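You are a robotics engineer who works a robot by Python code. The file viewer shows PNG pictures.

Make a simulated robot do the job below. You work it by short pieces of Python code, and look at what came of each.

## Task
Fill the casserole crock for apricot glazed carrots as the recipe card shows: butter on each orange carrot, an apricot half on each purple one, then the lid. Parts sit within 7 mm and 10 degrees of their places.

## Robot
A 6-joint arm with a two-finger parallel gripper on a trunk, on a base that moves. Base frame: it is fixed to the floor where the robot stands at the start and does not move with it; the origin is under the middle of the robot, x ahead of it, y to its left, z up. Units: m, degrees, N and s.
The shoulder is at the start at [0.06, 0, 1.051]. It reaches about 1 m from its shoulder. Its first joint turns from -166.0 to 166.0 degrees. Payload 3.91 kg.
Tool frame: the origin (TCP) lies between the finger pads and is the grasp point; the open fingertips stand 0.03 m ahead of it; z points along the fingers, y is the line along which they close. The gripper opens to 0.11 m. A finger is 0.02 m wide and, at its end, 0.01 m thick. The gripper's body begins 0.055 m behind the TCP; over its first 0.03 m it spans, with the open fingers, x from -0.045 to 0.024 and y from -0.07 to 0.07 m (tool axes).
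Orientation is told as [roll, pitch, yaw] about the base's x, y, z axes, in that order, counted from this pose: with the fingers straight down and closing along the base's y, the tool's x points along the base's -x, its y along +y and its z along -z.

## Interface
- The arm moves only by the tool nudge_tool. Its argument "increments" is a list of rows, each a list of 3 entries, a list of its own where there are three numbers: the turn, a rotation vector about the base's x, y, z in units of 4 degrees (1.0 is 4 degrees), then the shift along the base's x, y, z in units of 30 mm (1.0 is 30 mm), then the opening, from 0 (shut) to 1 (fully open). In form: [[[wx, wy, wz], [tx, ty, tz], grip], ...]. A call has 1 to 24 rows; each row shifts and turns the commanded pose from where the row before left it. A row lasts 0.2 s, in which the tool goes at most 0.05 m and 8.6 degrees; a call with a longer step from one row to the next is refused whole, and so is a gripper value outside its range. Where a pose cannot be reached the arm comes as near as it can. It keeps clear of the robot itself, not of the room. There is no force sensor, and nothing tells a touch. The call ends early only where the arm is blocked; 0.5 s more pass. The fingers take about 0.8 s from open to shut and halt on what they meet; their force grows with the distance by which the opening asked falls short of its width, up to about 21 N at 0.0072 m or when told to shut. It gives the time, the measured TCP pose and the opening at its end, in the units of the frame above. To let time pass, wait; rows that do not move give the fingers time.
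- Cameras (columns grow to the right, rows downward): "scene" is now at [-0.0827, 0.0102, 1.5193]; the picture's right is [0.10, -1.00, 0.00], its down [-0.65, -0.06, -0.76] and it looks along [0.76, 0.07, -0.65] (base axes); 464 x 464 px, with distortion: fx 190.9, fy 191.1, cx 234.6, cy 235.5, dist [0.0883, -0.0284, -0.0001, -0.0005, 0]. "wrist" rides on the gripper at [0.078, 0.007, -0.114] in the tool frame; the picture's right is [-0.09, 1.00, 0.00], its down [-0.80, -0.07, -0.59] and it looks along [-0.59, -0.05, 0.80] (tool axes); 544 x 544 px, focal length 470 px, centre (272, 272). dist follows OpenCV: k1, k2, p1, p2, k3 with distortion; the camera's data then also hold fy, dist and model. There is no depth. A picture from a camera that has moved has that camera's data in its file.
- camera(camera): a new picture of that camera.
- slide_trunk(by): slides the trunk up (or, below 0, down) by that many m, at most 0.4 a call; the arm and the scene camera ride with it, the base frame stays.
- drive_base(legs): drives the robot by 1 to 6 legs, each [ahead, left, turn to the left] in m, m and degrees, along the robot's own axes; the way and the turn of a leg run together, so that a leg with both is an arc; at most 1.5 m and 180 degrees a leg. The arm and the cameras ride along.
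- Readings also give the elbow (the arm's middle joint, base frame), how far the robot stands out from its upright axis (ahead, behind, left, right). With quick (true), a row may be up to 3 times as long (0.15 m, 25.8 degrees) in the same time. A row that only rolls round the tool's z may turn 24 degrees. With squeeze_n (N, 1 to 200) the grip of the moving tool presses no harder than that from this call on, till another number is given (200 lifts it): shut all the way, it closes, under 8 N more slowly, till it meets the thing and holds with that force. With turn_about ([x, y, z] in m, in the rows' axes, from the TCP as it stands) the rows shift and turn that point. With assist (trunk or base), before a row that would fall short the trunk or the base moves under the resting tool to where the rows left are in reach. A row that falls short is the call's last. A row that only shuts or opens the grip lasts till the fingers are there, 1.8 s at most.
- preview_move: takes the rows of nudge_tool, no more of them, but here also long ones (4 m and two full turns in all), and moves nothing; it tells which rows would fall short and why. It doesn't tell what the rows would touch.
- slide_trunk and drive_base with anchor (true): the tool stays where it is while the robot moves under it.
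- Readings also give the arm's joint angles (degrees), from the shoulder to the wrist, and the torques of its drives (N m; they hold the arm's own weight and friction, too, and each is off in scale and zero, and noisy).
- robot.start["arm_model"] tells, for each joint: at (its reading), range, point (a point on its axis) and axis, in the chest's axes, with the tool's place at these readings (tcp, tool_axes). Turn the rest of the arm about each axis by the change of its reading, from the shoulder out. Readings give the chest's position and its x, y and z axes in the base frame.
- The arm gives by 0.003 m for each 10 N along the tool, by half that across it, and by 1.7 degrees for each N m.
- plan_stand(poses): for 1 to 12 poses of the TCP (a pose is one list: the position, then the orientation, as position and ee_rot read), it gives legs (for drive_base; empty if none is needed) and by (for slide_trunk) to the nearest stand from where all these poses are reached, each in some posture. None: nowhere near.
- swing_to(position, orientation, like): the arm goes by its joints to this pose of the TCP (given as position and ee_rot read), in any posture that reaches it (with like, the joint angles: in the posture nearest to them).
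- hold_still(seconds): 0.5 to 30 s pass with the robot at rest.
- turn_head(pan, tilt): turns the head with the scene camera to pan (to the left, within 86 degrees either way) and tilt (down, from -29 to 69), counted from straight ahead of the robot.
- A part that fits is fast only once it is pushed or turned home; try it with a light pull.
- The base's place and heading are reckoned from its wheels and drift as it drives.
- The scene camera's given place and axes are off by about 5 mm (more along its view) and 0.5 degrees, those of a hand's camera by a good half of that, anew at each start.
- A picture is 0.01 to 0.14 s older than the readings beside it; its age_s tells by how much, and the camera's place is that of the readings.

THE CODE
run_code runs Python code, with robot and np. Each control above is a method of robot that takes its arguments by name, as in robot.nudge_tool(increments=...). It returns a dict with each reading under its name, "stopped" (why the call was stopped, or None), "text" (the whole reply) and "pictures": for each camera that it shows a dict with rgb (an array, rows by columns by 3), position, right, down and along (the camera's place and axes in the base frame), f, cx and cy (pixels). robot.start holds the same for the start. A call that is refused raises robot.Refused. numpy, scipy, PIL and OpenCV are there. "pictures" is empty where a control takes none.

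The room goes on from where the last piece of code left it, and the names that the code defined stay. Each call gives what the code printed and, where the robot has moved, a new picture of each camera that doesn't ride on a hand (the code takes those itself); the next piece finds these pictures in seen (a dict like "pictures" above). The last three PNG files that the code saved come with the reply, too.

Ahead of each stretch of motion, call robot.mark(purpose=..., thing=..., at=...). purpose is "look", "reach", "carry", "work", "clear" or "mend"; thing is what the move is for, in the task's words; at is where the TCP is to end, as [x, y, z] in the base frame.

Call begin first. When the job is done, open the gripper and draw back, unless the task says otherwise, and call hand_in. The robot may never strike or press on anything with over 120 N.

Request:
begin()

```text
The code runs in /workdir/runs/start0.
time: 0.0
position: [0.3427, 0.3484, 1.1452]
ee_rot: [-0.1, 0.0, 0.0]
gripper_width: 0.1102
joint angles: [-59.2, 20.1, 0.0, 81.6, 0.0, 78.3, 59.2]
joint torques: [-0.66, -17.55, 0.68, -13.75, -1.07, 0.07, -0.12]
elbow: [0.1109, 0.0873, 1.4718]
trunk travel left (down, up): [-0.466, 0.074]
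robot x, y, heading: [0.0029, -0.0006, 0.1]
stands out: [0.392, 0.28, 0.432, 0.28]
chest position: [-0.0004, 0.0004, 1.0511]
chest axes: [[1.0, 0.0, -0.0002], [0.0, 1.0, -0.0011], [0.0002, 0.0011, 1.0]]
head pan, tilt: [5.6, 40.6]
at 0 s; pictures: scene
```

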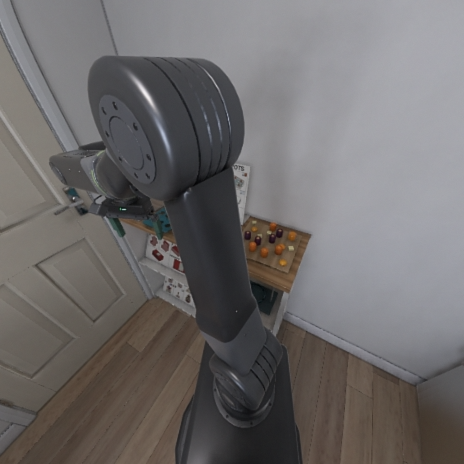

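```python
from PIL import Image
import json
print({k:v for k,v in robot.start.items() if k not in('pictures','text')})
def sv(p,name,scale=1,box=None):
    im=Image.fromarray(p['rgb'])
    if box: im=im.crop(box)
    if scale!=1: im=im.resize((int(im.width*scale),int(im.height*scale)),Image.LANCZOS)
    im.save(name)
r=robot.camera(camera='wrist'); w0=r['pictures']['wrist']; sv(w0,'w0.png',2)
print({k:v for k,v in w0.items() if k!='rgb'})
r=robot.camera(camera='scene'); s0=r['pictures']['scene']; sv(s0,'s0.png',4,(100,130,340,340))
print({k:v for k,v in s0.items() if k!='rgb'})
```

```text
{'stopped': None, 'time': 0.0, 'position': [0.3427, 0.3484, 1.1452], 'ee_rot': [-0.1, 0.0, 0.0], 'gripper_width': 0.1102, 'joint angles': [-59.2, 20.1, 0.0, 81.6, 0.0, 78.3, 59.2], 'joint torques': [-0.66, -17.55, 0.68, -13.75, -1.07, 0.07, -0.12], 'elbow': [0.1109, 0.0873, 1.4718], 'trunk travel left (down, up)': [-0.466, 0.074], 'robot x, y, heading': [0.0029, -0.0006, 0.1], 'stands out': [0.392, 0.28, 0.432, 0.28], 'chest position': [-0.0004, 0.0004, 1.0511], 'chest axes': [[1.0, 0.0, -0.0002], [0.0, 1.0, -0.0011], [0.0002, 0.0011, 1.0]], 'head pan, tilt': [5.6, 40.6], 'arm_model': {'at': [-59.23, 20.1, 0.0, 81.63, 0.0, 78.27, 59.23], 'range': [[-164.0, 164.0], [-84.0, 118.0], [0.0, 0.0], [2.0, 152.0], [-164.0, 164.0], [-115.0, 115.0], [-172.0, 172.0]], 'point': [[0.0598, -0.0009, -0.1799], [0.0598, -0.0011, 0.0001], [0.0824, 0.0368, 0.1213], [0.1113, 0.0851, 0.4212], [0.1638, 0.1733, 0.349], [0.3424, 0.346, 0.2994], [0.3424, 0.3461, 0.2294]], 'axis': [[0.0002, 0.0011, -1.0], [-0.8592, 0.5116, 0.0004], [0.0, 0.0, 0.0], [-0.8592, 0.5116, 0.0004], [0.501, 0.8415, -0.2023], [-0.8592, 0.5116, 0.0003], [0.0002, 0.001, -1.0]], 'slides': [False, False, False, False, False, False, False],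 'tcp': [0.3424, 0.3462, 0.0944], 'tool_axes': [[-1.0, 0.0, -0.0002], [0.0, 1.0, 0.001], [0.0002, 0.001, -1.0]]}}
{'position': array([0.2639, 0.356 , 1.2579]), 'right': array([ 0.089 ,  0.996 , -0.0016]), 'down': array([ 0.8009, -0.0706,  0.5946]), 'along': array([ 0.5921, -0.0542, -0.8041]), 'f': 469.5, 'cx': 272.0, 'cy': 272.0, 'age_s': 0.031}
{'position': array([-0.0827,  0.0102,  1.5193]), 'right': array([ 0.098 , -0.9952,  0.001 ]), 'down': array([-0.6475, -0.0646, -0.7593]), 'along': array([ 0.7558,  0.0737, -0.6507]), 'f': 190.9, 'cx': 234.6, 'cy': 235.5, 'fy': 191.1, 'dist': array([ 0.0883, -0.0284, -0.0001, -0.0005,  0.    ]), 'model': 'radial', 'age_s': 0.039}
at 0 s; pictures: w0.png, s0.png
```

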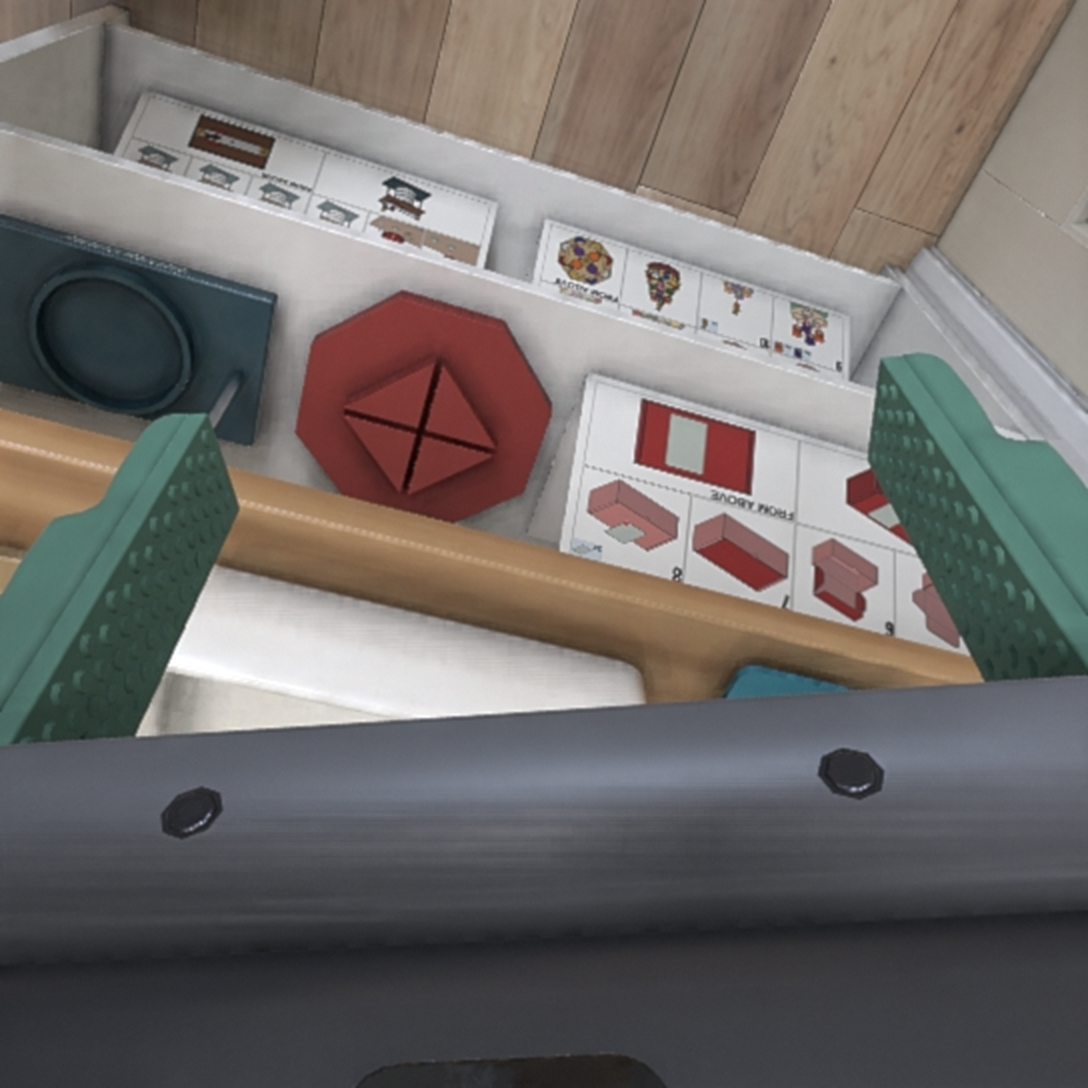

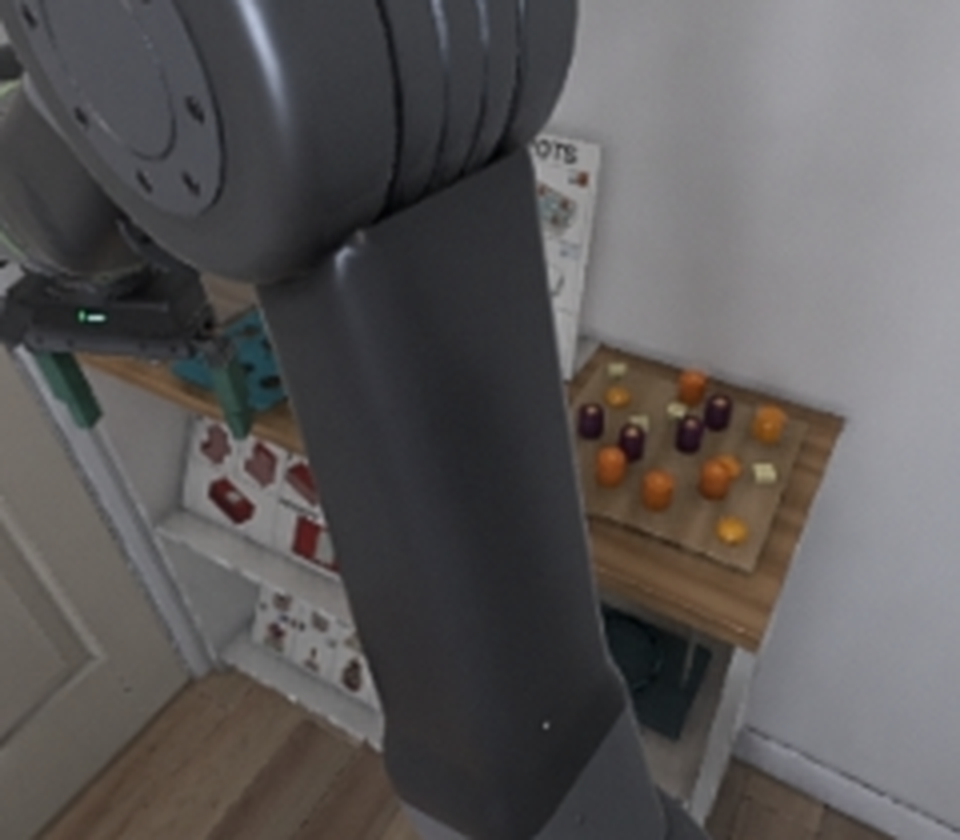

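```python
import cv2
def ray(p,u,v):
    if 'dist' in p:
        K=np.array([[p['f'],0,p['cx']],[0,p['fy'],p['cy']],[0,0,1]])
        x,y=cv2.undistortPoints(np.array([[[u,v]]],float),K,np.array(p['dist']))[0,0]
    else:
        x=(u-p['cx'])/p['f'];y=(v-p['cy'])/p['f']
    d=p['along']+x*p['right']+y*p['down']
    return np.array(p['position']),d/np.linalg.norm(d)
def onz(p,u,v,z):
    o,d=ray(p,u,v); return o+d*(z-o[2])/d[2]
def proj(p,P):
    P=np.atleast_2d(P)-p['position']
    M=np.array([p['right'],p['down'],p['along']]).T
    c=np.linalg.solve(M,P.T).T
    x=c[:,0]/c[:,2];y=c[:,1]/c[:,2]
    if 'dist' in p:
        k1,k2,p1,p2,k3=p['dist'];r2=x*x+y*y;g=1+k1*r2+k2*r2**2+k3*r2**3
        x,y=x*g+2*p1*x*y+p2*(r2+2*x*x),y*g+p1*(r2+2*y*y)+2*p2*x*y
        return np.c_[x*p['f']+p['cx'],y*p['fy']+p['cy']]
    return np.c_[x*p['f']+p['cx'],y*p['f']+p['cy']]
def tri(obs):
    A=np.zeros((3,3));b=np.zeros(3)
    for p,u,v in obs:
        o,d=ray(p,u,v);M=np.eye(3)-np.outer(d,d);A+=M;b+=M@o
    X=np.linalg.solve(A,b)
    return X,[ (proj(p,X)[0]-[u,v]).round(1) for p,u,v in obs]
a=onz(s0,416,386,0);b=onz(s0,287,321,0);print(a,b)
n=np.array([b[1]-a[1],a[0]-b[0],0]);n/=np.linalg.norm(n);print(n,n@a)
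for uv in [(311,234.5),(250,216),(250,166)]:
    o,d=ray(s0,*uv);print(o+d*(n@a-n@o)/(n@d))
for z in (.75,.8,.85):
  print(z,[onz(s0,*uv,z).round(3) for uv in [(311,234.5),(290,292),(122,220),(243,224),(160,222)]])
sv(s0,'s0.png',2)
```

```text
[ 3.75187602e-01 -1.07091239e+00 -2.22044605e-16] [ 0.68747992 -0.33330385  0.        ]
[ 0.92086545 -0.38988053  0.        ] 0.7630251891908869
[ 0.70024288 -0.3031588   0.88500146]
[0.83296318 0.01031551 0.88663429]
[0.83976795 0.02638784 1.16971986]
0.75 [array([ 0.867, -0.37 ,  0.75 ]), array([ 0.442, -0.193,  0.75 ]), array([0.894, 0.856, 0.75 ]), array([0.933, 0.053, 0.75 ]), array([0.899, 0.604, 0.75 ])]
0.8 [array([ 0.805, -0.345,  0.8  ]), array([ 0.408, -0.18 ,  0.8  ]), array([0.83 , 0.801, 0.8  ]), array([0.867, 0.05 , 0.8  ]), array([0.835, 0.566, 0.8  ])]
0.85 [array([ 0.743, -0.32 ,  0.85 ]), array([ 0.374, -0.166,  0.85 ]), array([0.767, 0.746, 0.85 ]), array([0.801, 0.048, 0.85 ]), array([0.771, 0.527, 0.85 ])]
at 0 s; pictures: s0.png
```

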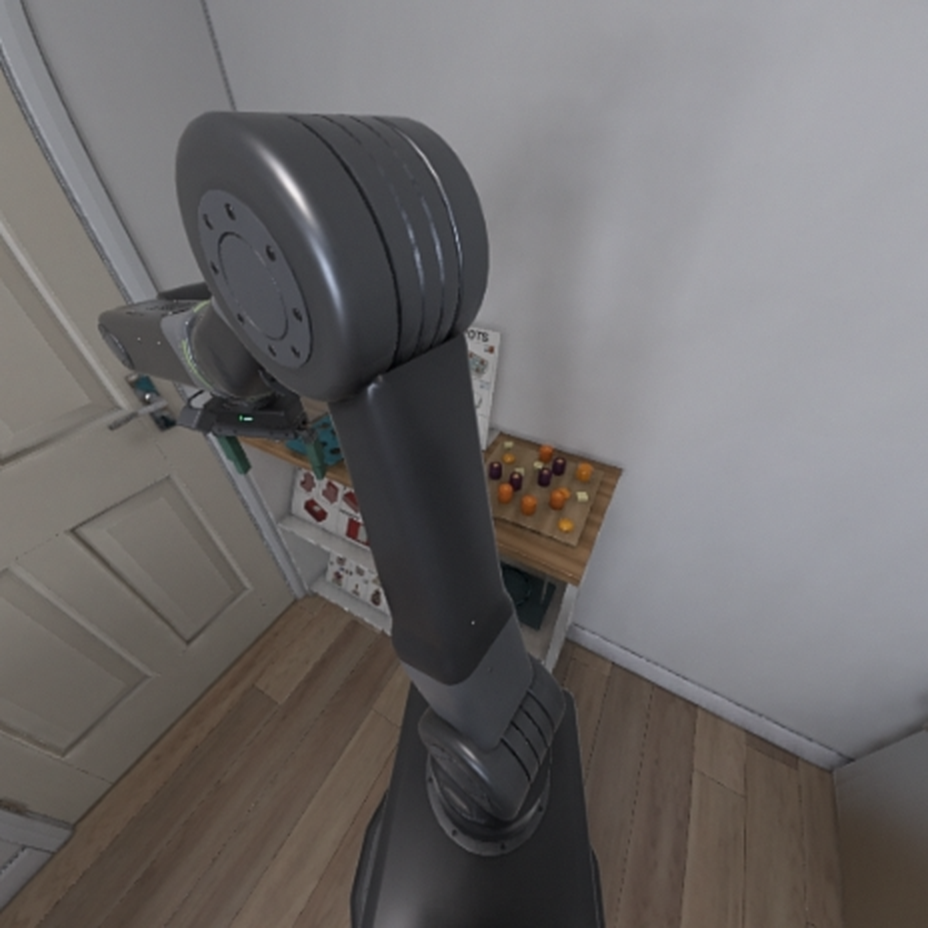

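```python
from scipy.spatial.transform import Rotation as Rot, Slerp
R0=np.diag([-1.,1,-1])
def RR(rpy): return Rot.from_euler('xyz',rpy,degrees=True)
class S: pass
st=S(); st.p=np.array(robot.start['position']); st.R=RR(robot.start['ee_rot']); st.g=1.0; st.last=robot.start
def rows_for(wps,v=0.04,w=7.0,p0=None,r0=None,g0=None,minn=2):
    """wps: list of (pos,Rot or rpy,grip); flowing path, eased at both ends"""
    P=[st.p if p0 is None else np.array(p0)];Q=[st.R if r0 is None else r0];G=[st.g if g0 is None else g0];V=[]
    for wp in wps:
        p,q,g=wp[:3]
        P.append(P[-1] if p is None else np.array(p,float));Q.append(Q[-1] if q is None else (q if isinstance(q,Rot) else RR(q)));G.append(G[-1] if g is None else g)
        V.append(wp[3] if len(wp)>3 else v)
    T=[0]
    for i in range(1,len(P)):
        T.append(T[-1]+max(np.linalg.norm(P[i]-P[i-1])/V[i-1],np.degrees((Q[i]*Q[i-1].inv()).magnitude())/w,0.05))
    T=np.array(T);L=T[-1]
    n=max(minn,int(np.ceil(L+1.0)))
    prof=np.ones(n);
    if n>=3: prof[0]=prof[-1]=0.5
    s=np.cumsum(prof)/prof.sum()*L
    s=np.minimum(s,L)
    sl=Slerp(T,Rot.concatenate(Q));P=np.array(P)
    rows=[];pp=P[0];qq=Q[0]
    for si in s:
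        p=np.array([np.interp(si,T,P[:,k]) for k in range(3)]);q=sl(si);g=float(np.interp(si,T,G))
        rows.append([(np.degrees((q*qq.inv()).as_rotvec())/4).tolist(),((p-pp)/0.03).tolist(),g]);pp=p;qq=q
    return rows,P[-1],Q[-1],G[-1]
def show(r):
    print('t',r['time'],'pos',r['position'],'rot',r['ee_rot'],'w',r['gripper_width'],'stop',r['stopped'],'| cmd',st.p.round(4),st.R.as_euler('xyz',degrees=True).round(1),'J',r['joint angles'])
def send(rows,**kw):
    for i in range(0,len(rows),24):
        r=robot.nudge_tool(increments=rows[i:i+24],**kw)
        st.last=r
        if r['stopped']: 
            print('STOPPED',r['text']);break
    return r
def go(wps,v=0.04,w=7.0,extra=None,**kw):
    rows,p,q,g=rows_for(wps,v,w)
    if extra is not None:
        for e in extra: rows.append([[0,0,0],[0,0,0],e]); g=e
    r=send(rows,**kw)
    st.p,st.R,st.g=p,q,g
    show(r)
    if r['stopped']: raise RuntimeError('stopped')
    return r
def prev(wps,v=0.04,w=7.0):
    rows,*_=rows_for(wps,v,w); print(len(rows),robot.preview_move(increments=rows[:24])['text'])
def wc(name=None,scale=2):
    p=robot.camera(camera='wrist')['pictures']['wrist']
    p['tcp']=np.array(st.last['position']);p['rpy']=np.array(st.last['ee_rot'])
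    if name: 
        Image.fromarray(p['rgb']).resize((544*scale,544*scale),Image.LANCZOS).save(name)
    return p
prev([([0.47,0.32,1.21],[0,-20,-20],1)])
robot.mark(purpose='look',thing='casserole crock and recipe card',at=[0.47,0.32,1.21])
go([([0.47,0.32,1.21],[0,-20,-20],1)])
w1=wc('w1.png')
```

```text
6 every row is in reach
t 2.5 pos [0.4699, 0.3196, 1.2104] rot [0.2, -20.0, -19.8] w 0.1102 stop None | cmd [0.47 0.32 1.21] [ -0. -20. -20.] J [-52.1, 23.3, 0.0, 72.2, -19.3, 78.6, 74.8]
at 2 s; pictures: scene, w1.png
```

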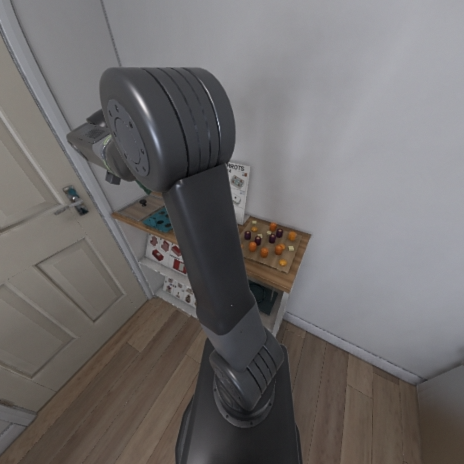

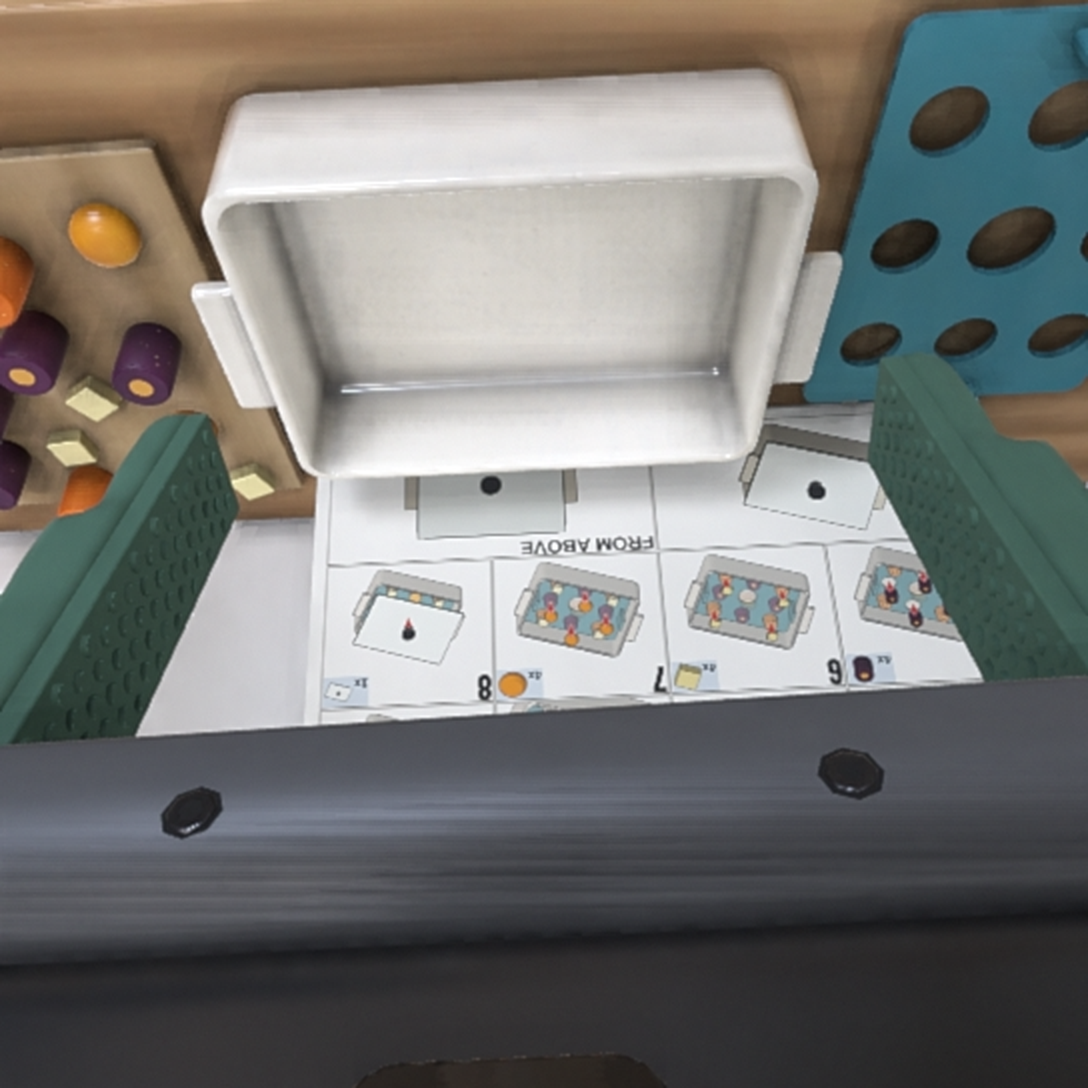

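```python
s1=seen['scene']
def onplane(p,u,v,n,dd):
    o,d=ray(p,u,v);return o+d*(dd-n@o)/(n@d)
for uv in [(330,565),(660,550),(322,710),(652,470),(310,518)]:
    print(uv,onplane(w1,uv[0]/2,uv[1]/2,n,0.74).round(3))
sv(s1,'s1.png',5,(100,150,320,310))
# triangulate parts seen by both
for nm,a_,b_ in [('purple top',(247.5,233),(70,195)),('butter',(254,222),(126,242))]:
    print(nm,tri([(s1,*a_),(w1,*b_)]))
print('crock front-left bottom',tri([(w0,318,335),(w1,386,36)]))
print('teal corner',tri([(w0,372,334),(w1,458,7)]))
```

```text
(330, 565) [0.809 0.012 0.937]
(660, 550) [0.898 0.223 0.936]
(322, 710) [0.811 0.017 1.045]
(652, 470) [0.898 0.224 0.866]
(310, 518) [ 0.802 -0.005  0.896]
purple top (array([0.62487287, 0.01723679, 0.93029393]), [array([-0.1,  0.1]), array([0. , 0.7])])
butter (array([ 0.74928741, -0.01230041,  0.90302914]), [array([-0.2,  0.6]), array([0.2, 2.5])])
crock front-left bottom (array([0.61916707, 0.37274774, 0.89454599]), [array([-0.2,  0. ]), array([ 0.3, -0.2])])
teal corner (array([0.61650467, 0.43040781, 0.90084052]), [array([ 1.3, -0.1]), array([-1.6,  0.7])])
at 2 s; pictures: s1.png
```

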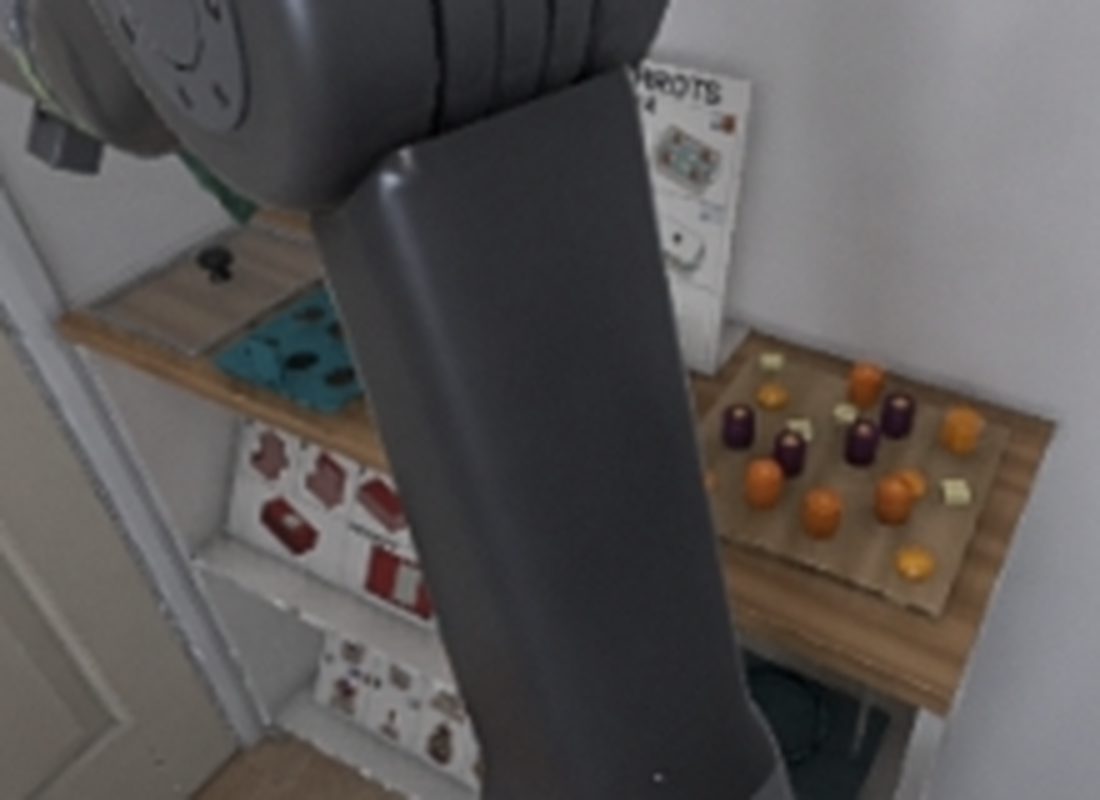

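```python
wp=[([0.635,0.33,1.18],[0,-54,-23],1)]
prev(wp)
robot.mark(purpose='look',thing='recipe card',at=wp[0][0])
go(wp)
w2=wc()
Image.fromarray(w2['rgb'][::-1,::-1]).crop((0,180,544,544)).resize((1632,1092),Image.LANCZOS).save('w2.png')
```

```text
6 every row is in reach
t 4.2 pos [0.6358, 0.329, 1.1794] rot [-0.2, -53.8, -22.8] w 0.1102 stop None | cmd [0.635 0.33  1.18 ] [  0. -54. -23.] J [-46.3, 39.2, 0.0, 70.2, -58.5, 62.2, 94.6]
at 4 s; pictures: scene, w2.png
```

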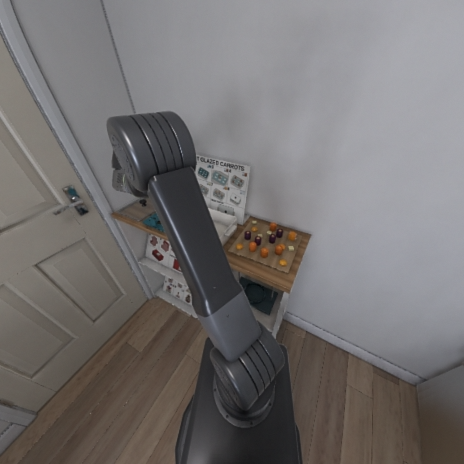

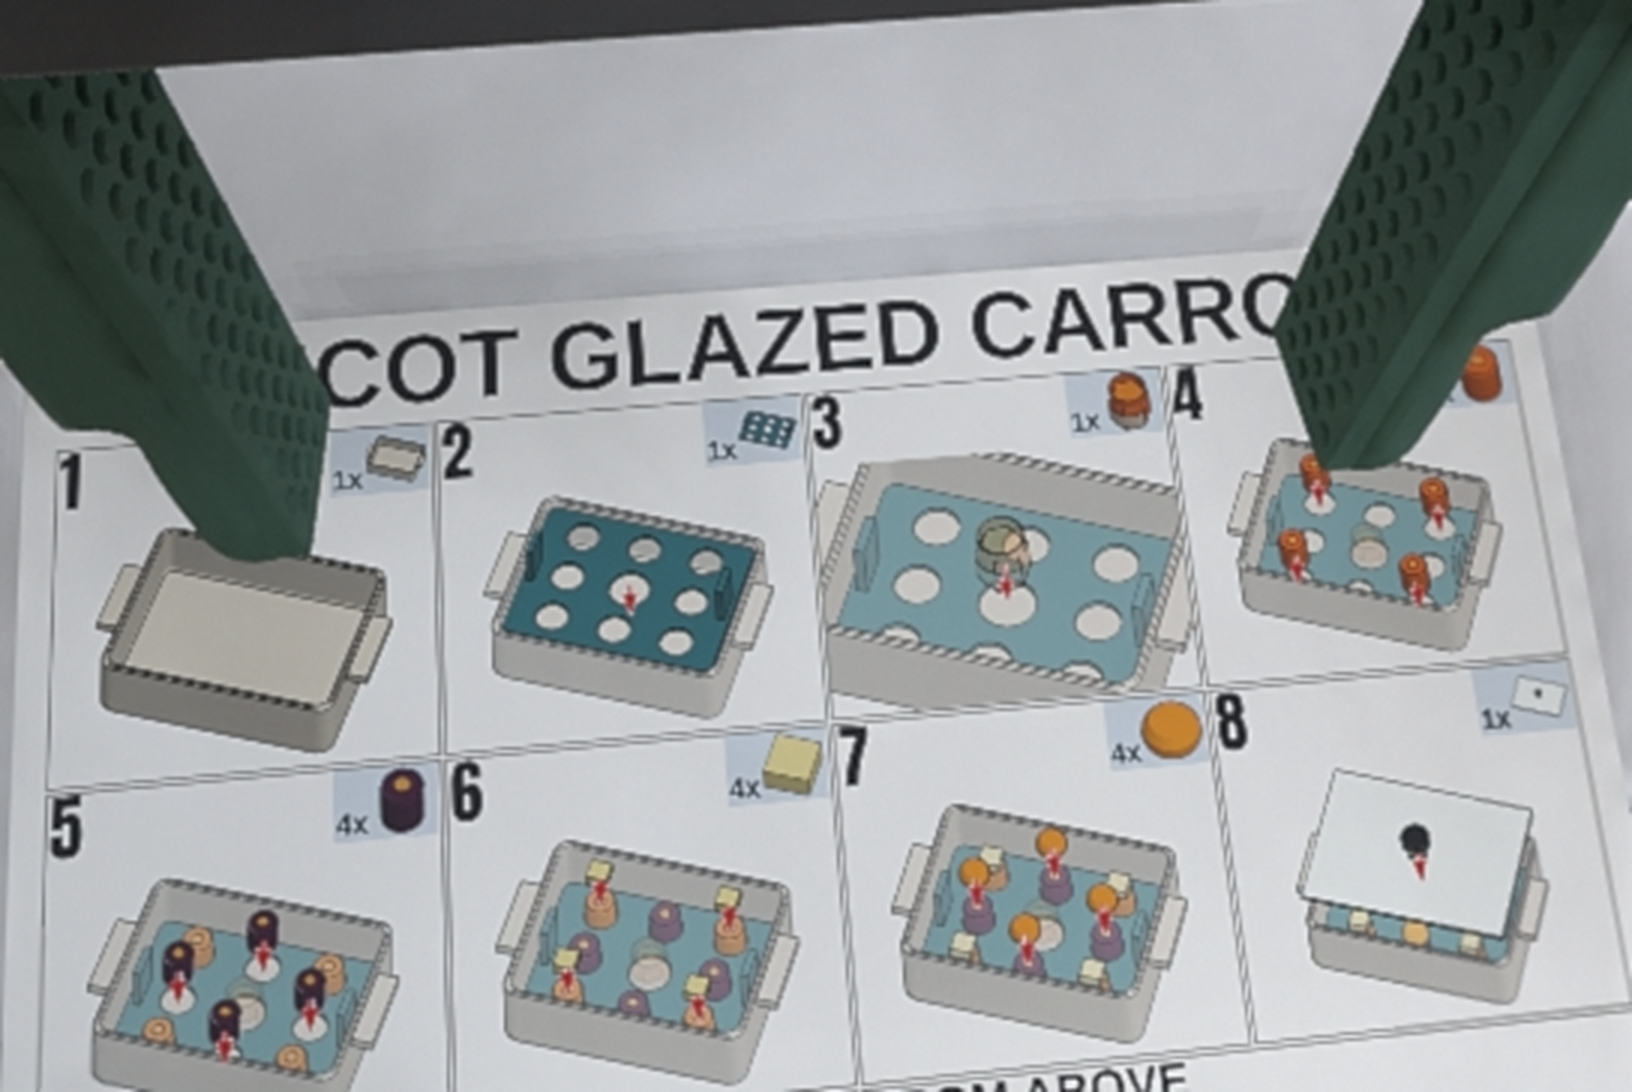

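```python
im=Image.fromarray(w2['rgb'][::-1,::-1])
im.crop((140,290,410,425)).resize((1620,810),Image.BICUBIC).save('a.png')
im.crop((270,285,544,544)).resize((1370,1295),Image.BICUBIC).save('b.png')
s2=seen['scene']; sv(s2,'s2.png',8,(190,150,320,300))
```

```text
at 4 s; pictures: a.png, b.png, s2.png
```

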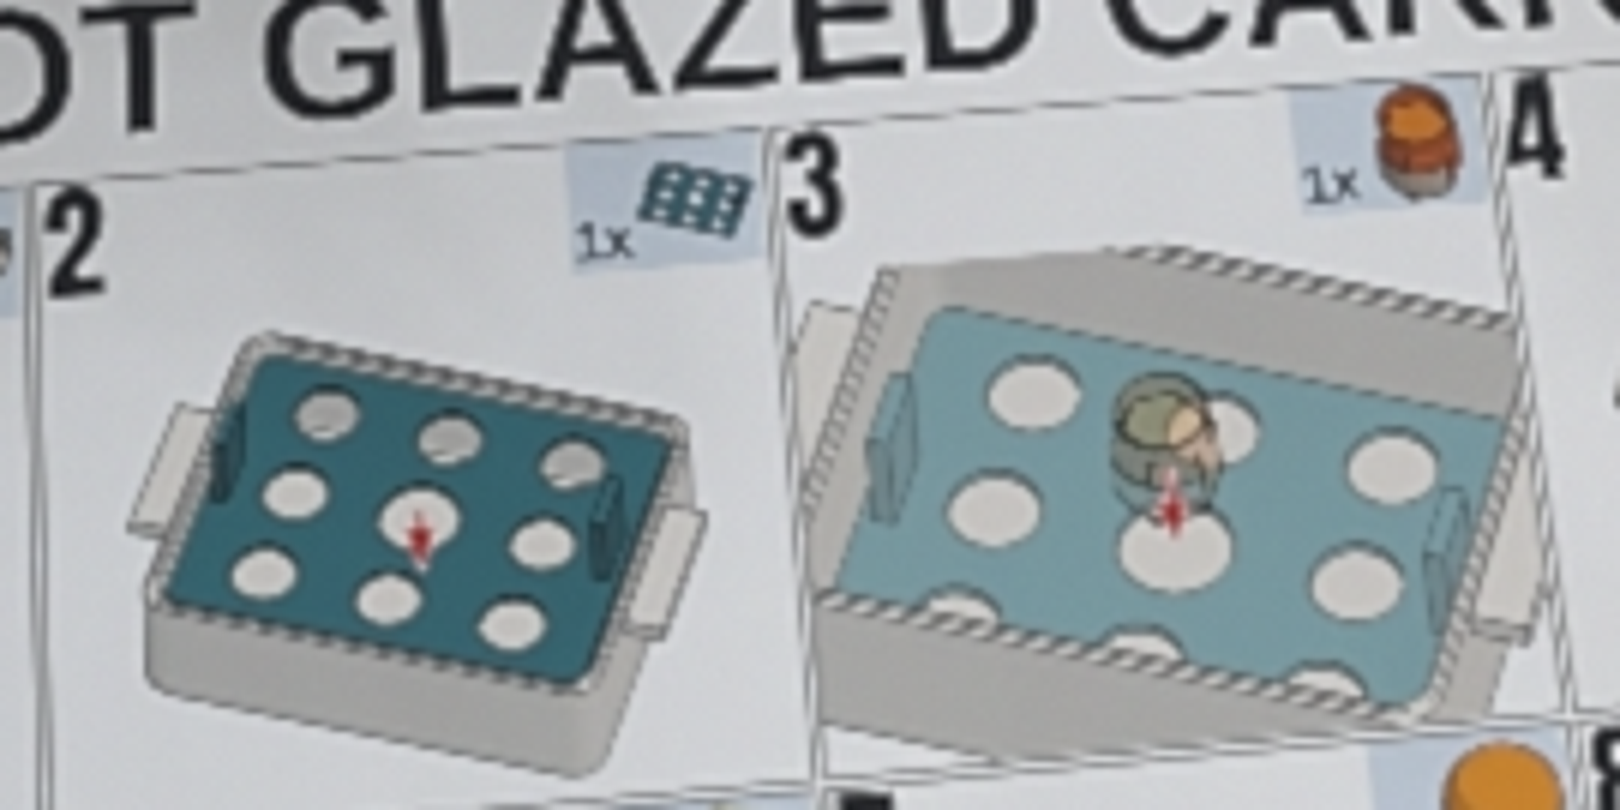

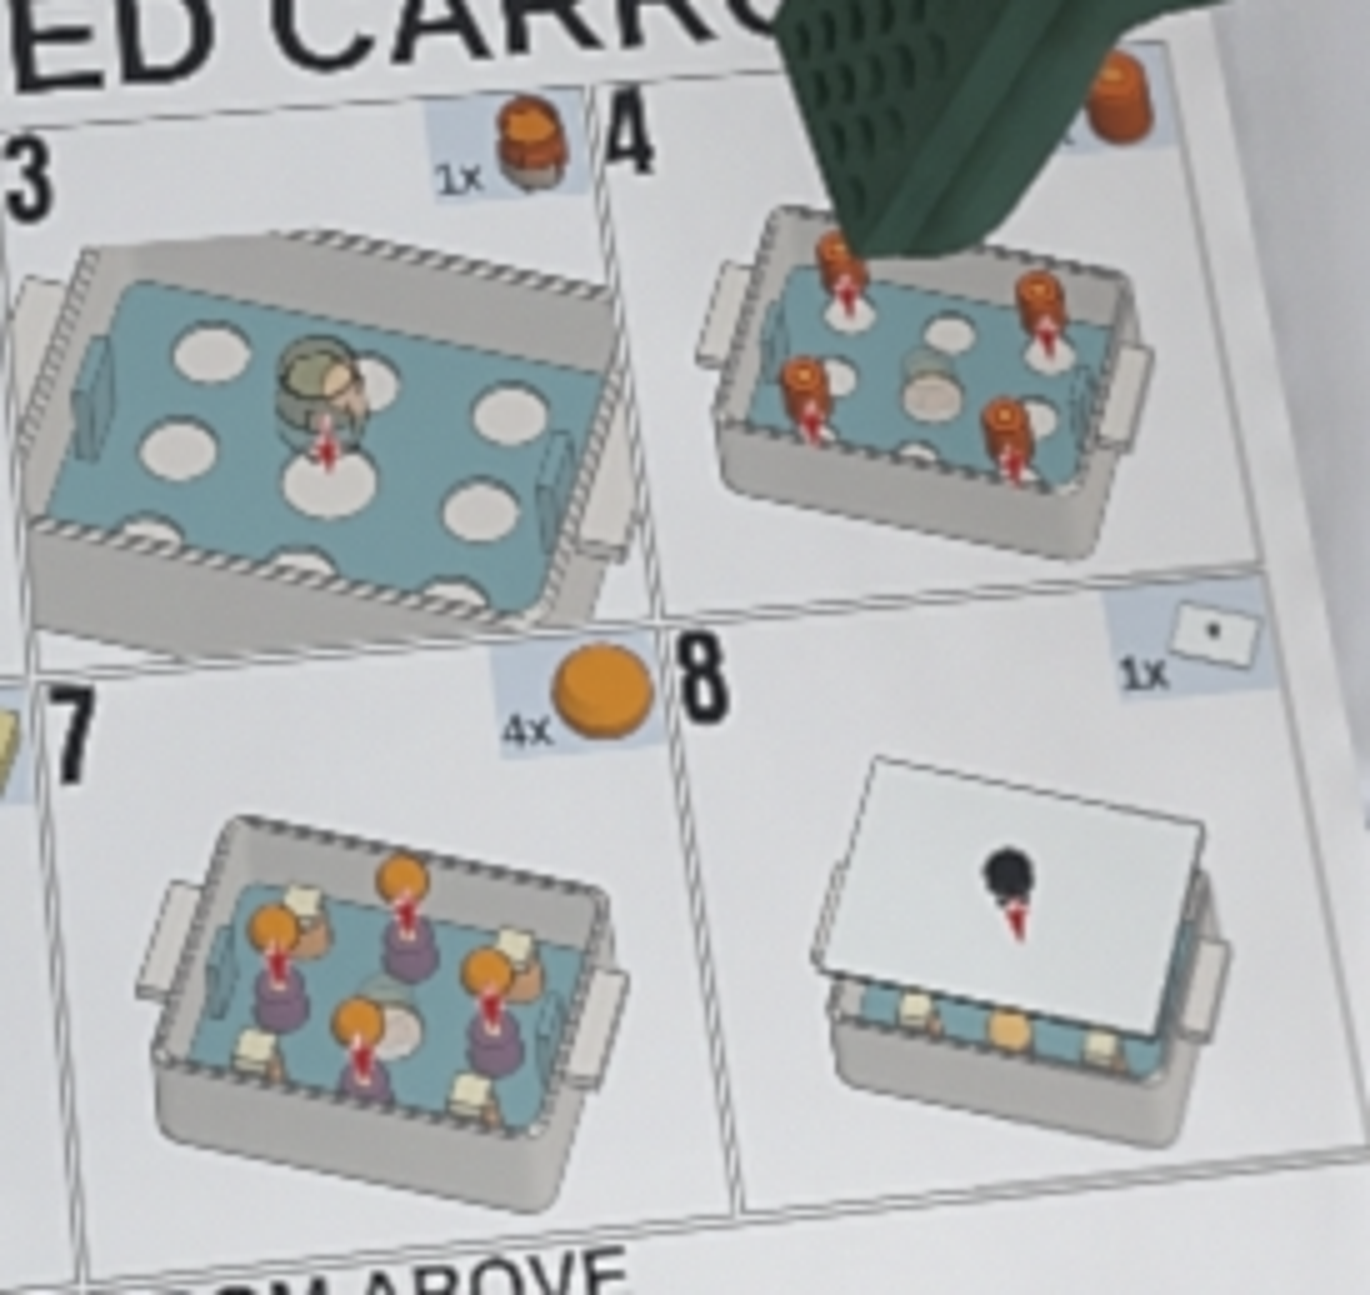

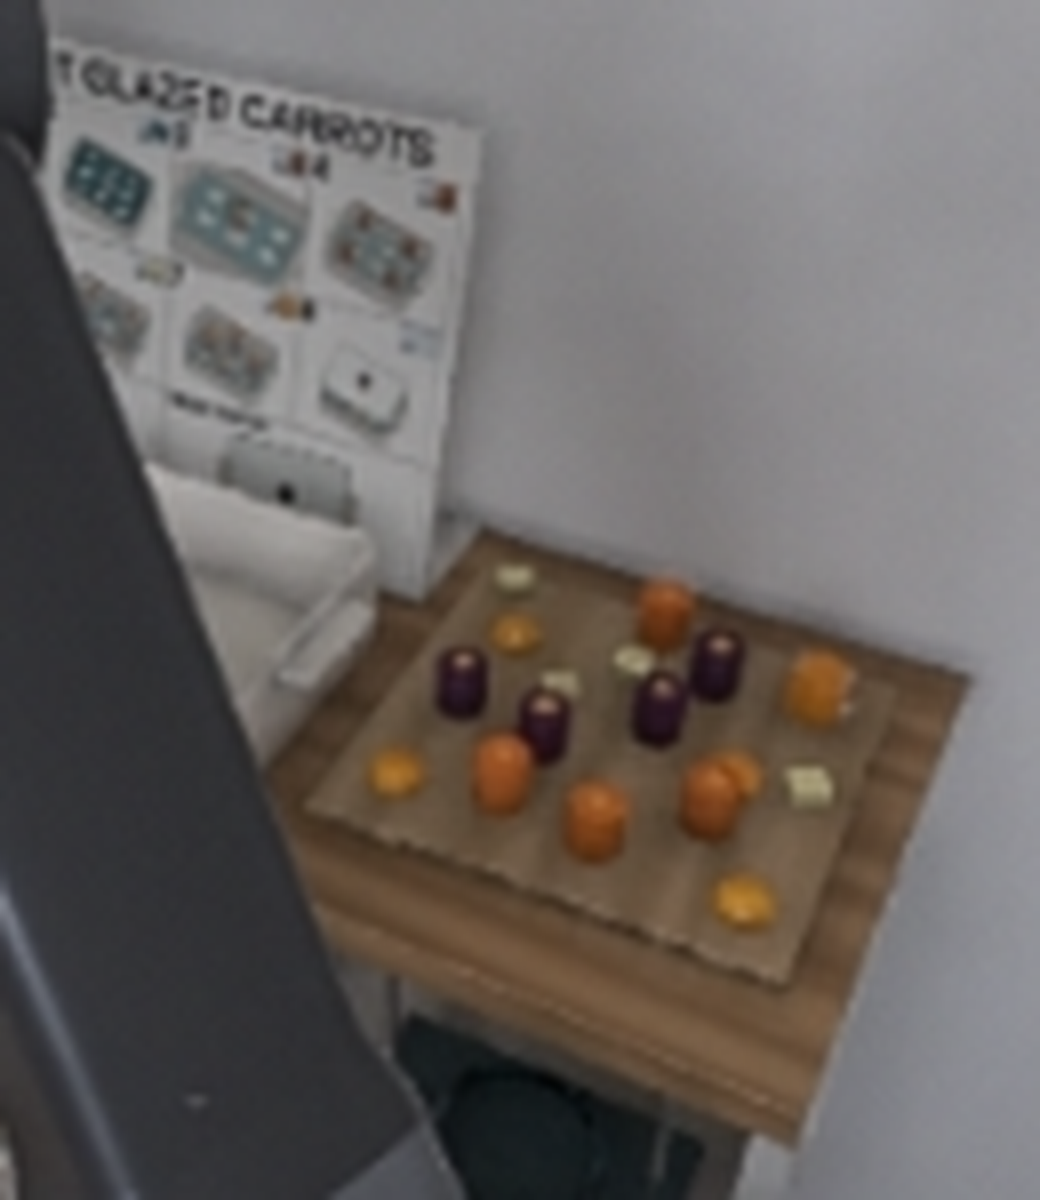

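```python
print('rim BR',tri([(s2,236.5,216.9),(w1,305/2,473/2)]))
print('handle',tri([(s2,190+280/8,150+680/8),(w1,193/2,286/2)]))
for z in (.97,.98,.99):
    print(z,[onz(w1,u/2,v/2,z).round(3) for u,v in [(200,198),(820,168),(757,458),(305,477)]])
print('insert',[onz(w1,u/2,v/2,.897).round(3) for u,v in [(912,12),(800,400),(1088,390),(948,120),(905,245),(870,343),(1010,238),(965,337),(1060,333)]])
print('insert scene',[onz(s1,100+u/5,150+v/5,.897).round(3) for u,v in [(210,360),(330,415),(320,285),(215,280),(85,315),(195,355),(240,228),(60,322)]])
sv(w1,'a.png',4,(380,0,544,220))
sv(s1,'b.png',14,(108,185,178,240))
```

```text
rim BR (array([0.69592407, 0.07854996, 0.9651989 ]), [array([-0.3,  1. ]), array([0.3, 4.6])])
handle (array([0.56217518, 0.11696991, 0.96247684]), [array([-0.1,  0.2]), array([0. , 0.9])])
0.97 [array([0.524, 0.156, 0.97 ]), array([0.617, 0.379, 0.97 ]), array([0.784, 0.313, 0.97 ]), array([0.687, 0.085, 0.97 ])]
0.98 [array([0.519, 0.163, 0.98 ]), array([0.609, 0.379, 0.98 ]), array([0.771, 0.315, 0.98 ]), array([0.677, 0.094, 0.98 ])]
0.99 [array([0.514, 0.169, 0.99 ]), array([0.601, 0.378, 0.99 ]), array([0.758, 0.317, 0.99 ]), array([0.667, 0.103, 0.99 ])]
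insert [array([0.617, 0.431, 0.897]), array([0.834, 0.34 , 0.897]), array([0.907, 0.504, 0.897]), array([0.675, 0.44 , 0.897]), array([0.74 , 0.414, 0.897]), array([0.804, 0.387, 0.897]), array([0.759, 0.464, 0.897]), array([0.824, 0.438, 0.897]), array([0.845, 0.488, 0.897])]
insert scene [array([0.701, 0.584, 0.897]), array([0.625, 0.426, 0.897]), array([0.858, 0.525, 0.897]), array([0.854, 0.65 , 0.897]), array([0.767, 0.756, 0.897]), array([0.708, 0.603, 0.897]), array([0.978, 0.675, 0.897]), array([0.751, 0.774, 0.897])]
at 4 s; pictures: a.png, b.png
```

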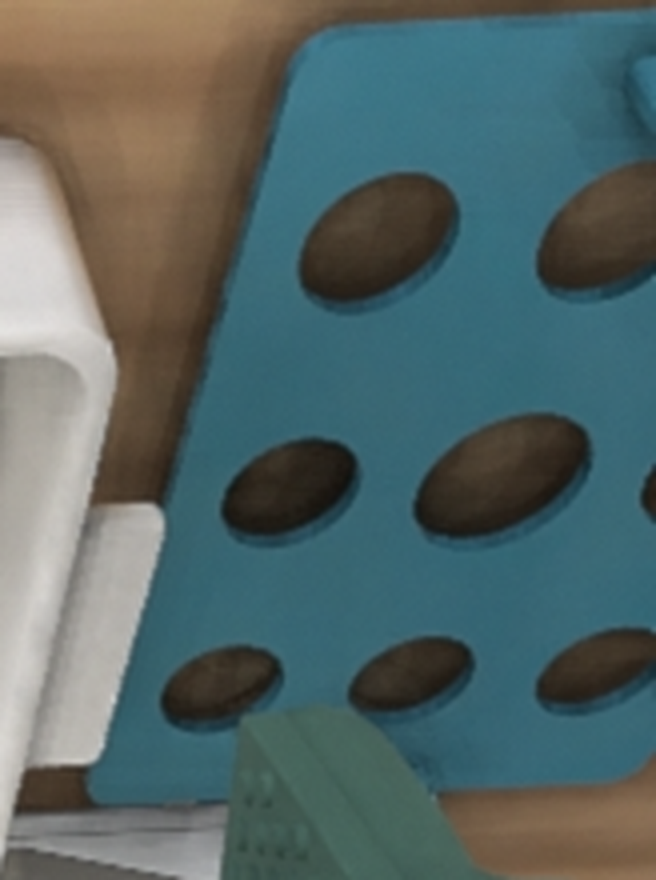

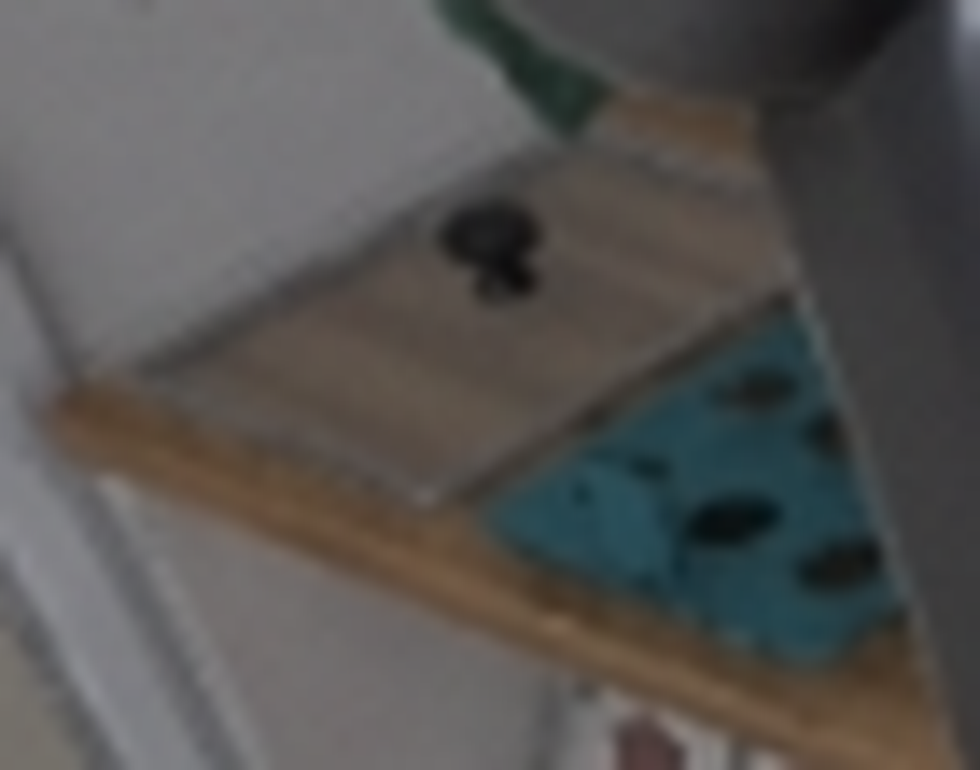

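```python
t_=np.array([-n[1],n[0],0])
def nt(P): return np.array([P@n,P@t_,P[2]]).round(3)
for nm,uv,z in [('jar',(820,690),.915),('orange back',(665,610),.915),('butter back',(515,577),.90),('apricot front',(745,900),.9),('table FR',(800,1140),.89),('card bottom',(420,597),.89)]:
    P=onz(s2,190+uv[0]/8,150+uv[1]/8,z);print(nm,P.round(3),nt(P))
for nm,uv,z in [('knob',(490,232),.93),('lid FR',(425,500),.895),('lid FL',(120,385),.895),('lid BL',(570,135),.895),('table FL',(55,420),.89),('tab',(620,500),.92)]:
    P=onz(s1,108+uv[0]/14,185+uv[1]/14,z);print(nm,P.round(3),nt(P))
print([nt(onz(w0,u/2,v/2,.89)) for u,v in [(0,440),(500,545),(960,665)]])
```

```text
jar [ 0.641 -0.199  0.915] [0.668 0.067 0.915]
orange back [ 0.711 -0.111  0.915] [0.698 0.175 0.915]
butter back [ 0.758 -0.015  0.9  ] [0.704 0.282 0.9  ]
apricot front [ 0.482 -0.142  0.9  ] [0.499 0.057 0.9  ]
table FR [ 0.345 -0.155  0.89 ] [ 0.378 -0.009  0.89 ]
card bottom [0.742 0.048 0.89 ] [0.665 0.334 0.89 ]
knob [0.851 0.637 0.93 ] [0.535 0.919 0.93 ]
lid FR [0.713 0.61  0.895] [0.419 0.839 0.895]
lid FL [0.775 0.763 0.895] [0.416 1.005 0.895]
lid BL [0.994 0.678 0.895] [0.651 1.011 0.895]
table FL [0.755 0.78  0.89 ] [0.391 1.013 0.89 ]
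tab [0.688 0.516 0.92 ] [0.433 0.744 0.92 ]
[array([0.383, 0.262, 0.89 ]), array([0.371, 0.493, 0.89 ]), array([0.372, 0.751, 0.89 ])]
at 4 s; pictures: none, as the robot has not moved
```

```python
YAW=-23.0
c_,s_=np.cos(np.radians(YAW)),np.sin(np.radians(YAW))
TB=np.array([[c_,-s_,0],[s_,c_,0],[0,0,1]])   # table axes -> base axes
def B(p): return TB@np.array(p,float)
def T(p): return TB.T@np.array(p,float)
tgt=B([0.01,0.42,0]);d=tgt[:2]-np.array([0.0029,-0.0006]);th=np.radians(-23.1)
M=np.array([[np.sin(th)/th,-(1-np.cos(th))/th],[(1-np.cos(th))/th,np.sin(th)/th]])
leg=np.linalg.solve(M,d);print(leg)
robot.mark(purpose='reach',thing='insert rack for the crock',at=B([0.395,0.725,1.09]).tolist())
go([([0.50,0.32,1.17],[0,-28,-12],1),([0.388,0.305,1.09],[0,0,0],1)])
r=robot.drive_base(legs=[[float(leg[0]),float(leg[1]),-23.1]]);st.last=r;print(r['text'])
st.p=np.array(r['position']);st.R=RR(r['ee_rot'])
print(T(st.p))
w3=wc('w3.png')
```

```text
[0.09082883 0.41245114]
t 6.7 pos [0.3867, 0.3043, 1.0898] rot [0.1, 0.2, 0.1] w 0.1102 stop None | cmd [0.388 0.305 1.09 ] [0. 0. 0.] J [-51.1, 22.8, 0.0, 87.4, 0.2, 69.7, 50.9]
time: 9.6
position: [0.6444, 0.5191, 1.0894]
ee_rot: [-0.1, 0.2, -22.3]
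gripper_width: 0.1102
joint angles: [-51.1, 22.8, 0.0, 87.4, 0.2, 69.8, 50.9]
joint torques: [-0.65, -18.09, 0.54, -12.93, -1.09, 0.09, -0.14]
elbow: [0.3331, 0.4168, 1.4661]
trunk travel left (down, up): [-0.466, 0.074]
robot x, y, heading: [0.1695, 0.3832, -22.3]
stands out: [0.439, 0.28, 0.399, 0.28]
chest position: [0.1706, 0.3851, 1.0509]
chest axes: [[0.9256, -0.3785, -0.0004], [0.3785, 0.9256, -0.0012], [0.0008, 0.0009, 1.0]]
head pan, tilt: [5.6, 40.6]
[0.3903448  0.72962121 1.0894    ]
at 10 s; pictures: scene, w3.png
```

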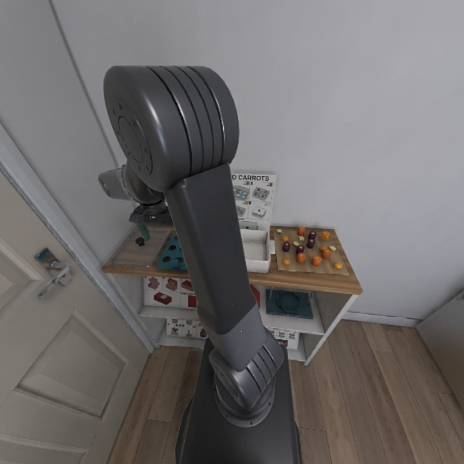

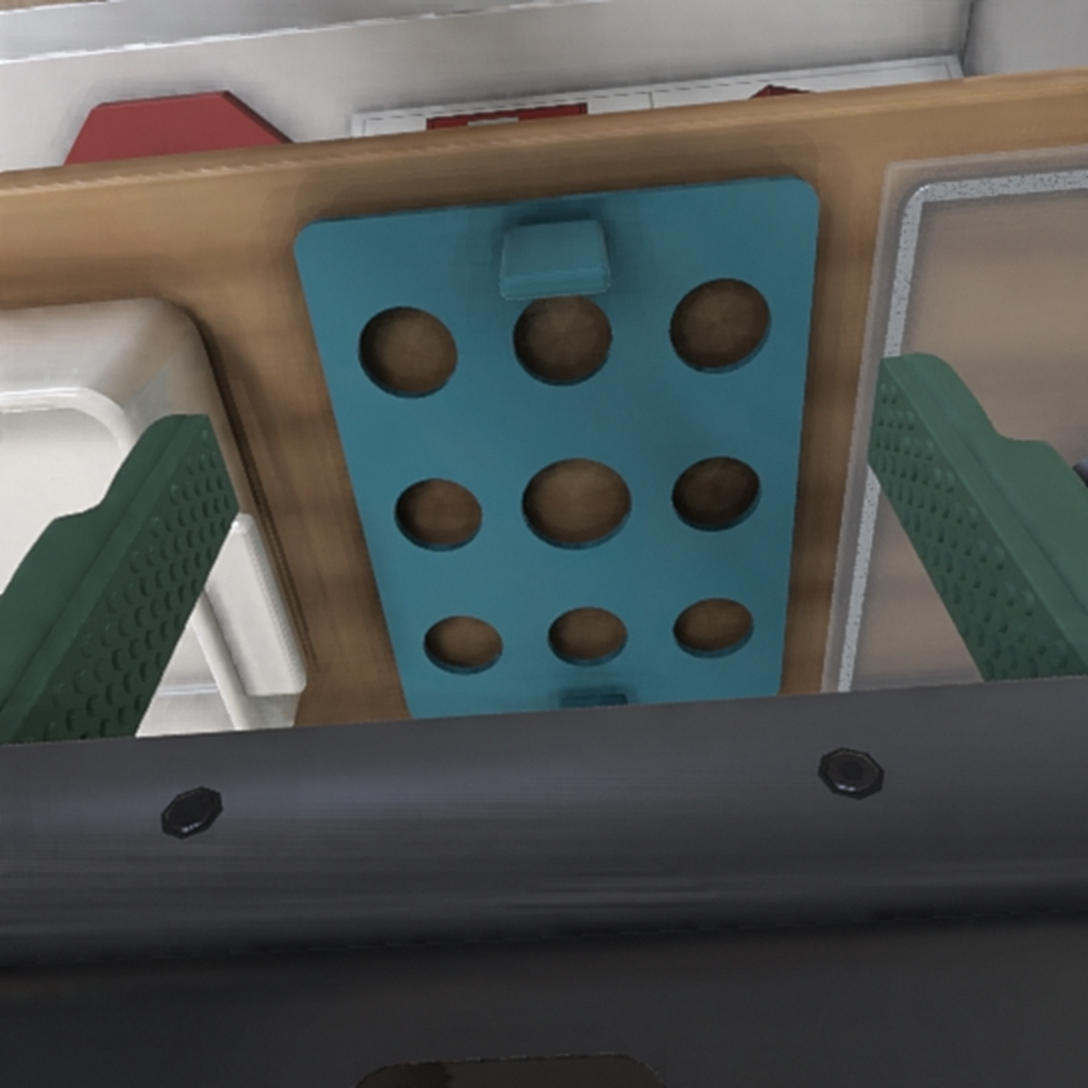

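```python
s3=seen['scene']
h3={'FR':(408,350),'FM':(563,338),'FL':(720,324),'MR':(438,513),'MM':(577,502),'ML':(716,492),'BR':(463,644),'BM':(587,635),'BL':(713,626)}
h1={'FR':(949,121),'MR':(905,245),'MM':(1012,240),'BR':(871,344),'BM':(967,338)}
for k in h1:
    X,e=tri([(w3,h3[k][0]/2,h3[k][1]/2),(w1,h1[k][0]/2,h1[k][1]/2)]);print(k,T(X).round(4),e)
for z in (.9,.91):
  print(z,{k:T(onz(w3,v[0]/2,v[1]/2,z))[:2].round(4).tolist() for k,v in h3.items()})
sv(w3,'a.png',8,(220,80,340,200))
sv(s3,'b.png',8,(95,195,205,290))
sv(s3,'c.png',8,(230,195,370,300))
```

```text
FR [0.4551 0.6758 0.8849] [array([-0.6,  3.2]), array([ 1.1, -2.7])]
MR [0.5283 0.6766 0.8831] [array([-0.3,  2.3]), array([ 0.5, -1.9])]
MM [0.528  0.7341 0.8825] [array([-0.4,  2.8]), array([ 0.8, -2.3])]
BR [0.6022 0.6778 0.882 ] [array([-0.1,  1.9]), array([ 0.2, -1.5])]
BM [0.6009 0.7351 0.8819] [array([-0.1,  1.8]), array([ 0.3, -1.4])]
0.9 {'FR': [0.4459, 0.6794], 'FM': [0.4454, 0.7334], 'FL': [0.4443, 0.7873], 'MR': [0.5147, 0.6803], 'MM': [0.5135, 0.7347], 'ML': [0.5129, 0.7883], 'BR': [0.5837, 0.6815], 'BM': [0.5825, 0.7354], 'BL': [0.5813, 0.7894]}
0.91 {'FR': [0.4415, 0.6813], 'FM': [0.441, 0.7335], 'FL': [0.4399, 0.7856], 'MR': [0.508, 0.6821], 'MM': [0.5069, 0.7348], 'ML': [0.5062, 0.7866], 'BR': [0.5748, 0.6833], 'BM': [0.5736, 0.7354], 'BL': [0.5725, 0.7876]}
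at 10 s; pictures: a.png, b.png, c.png
```

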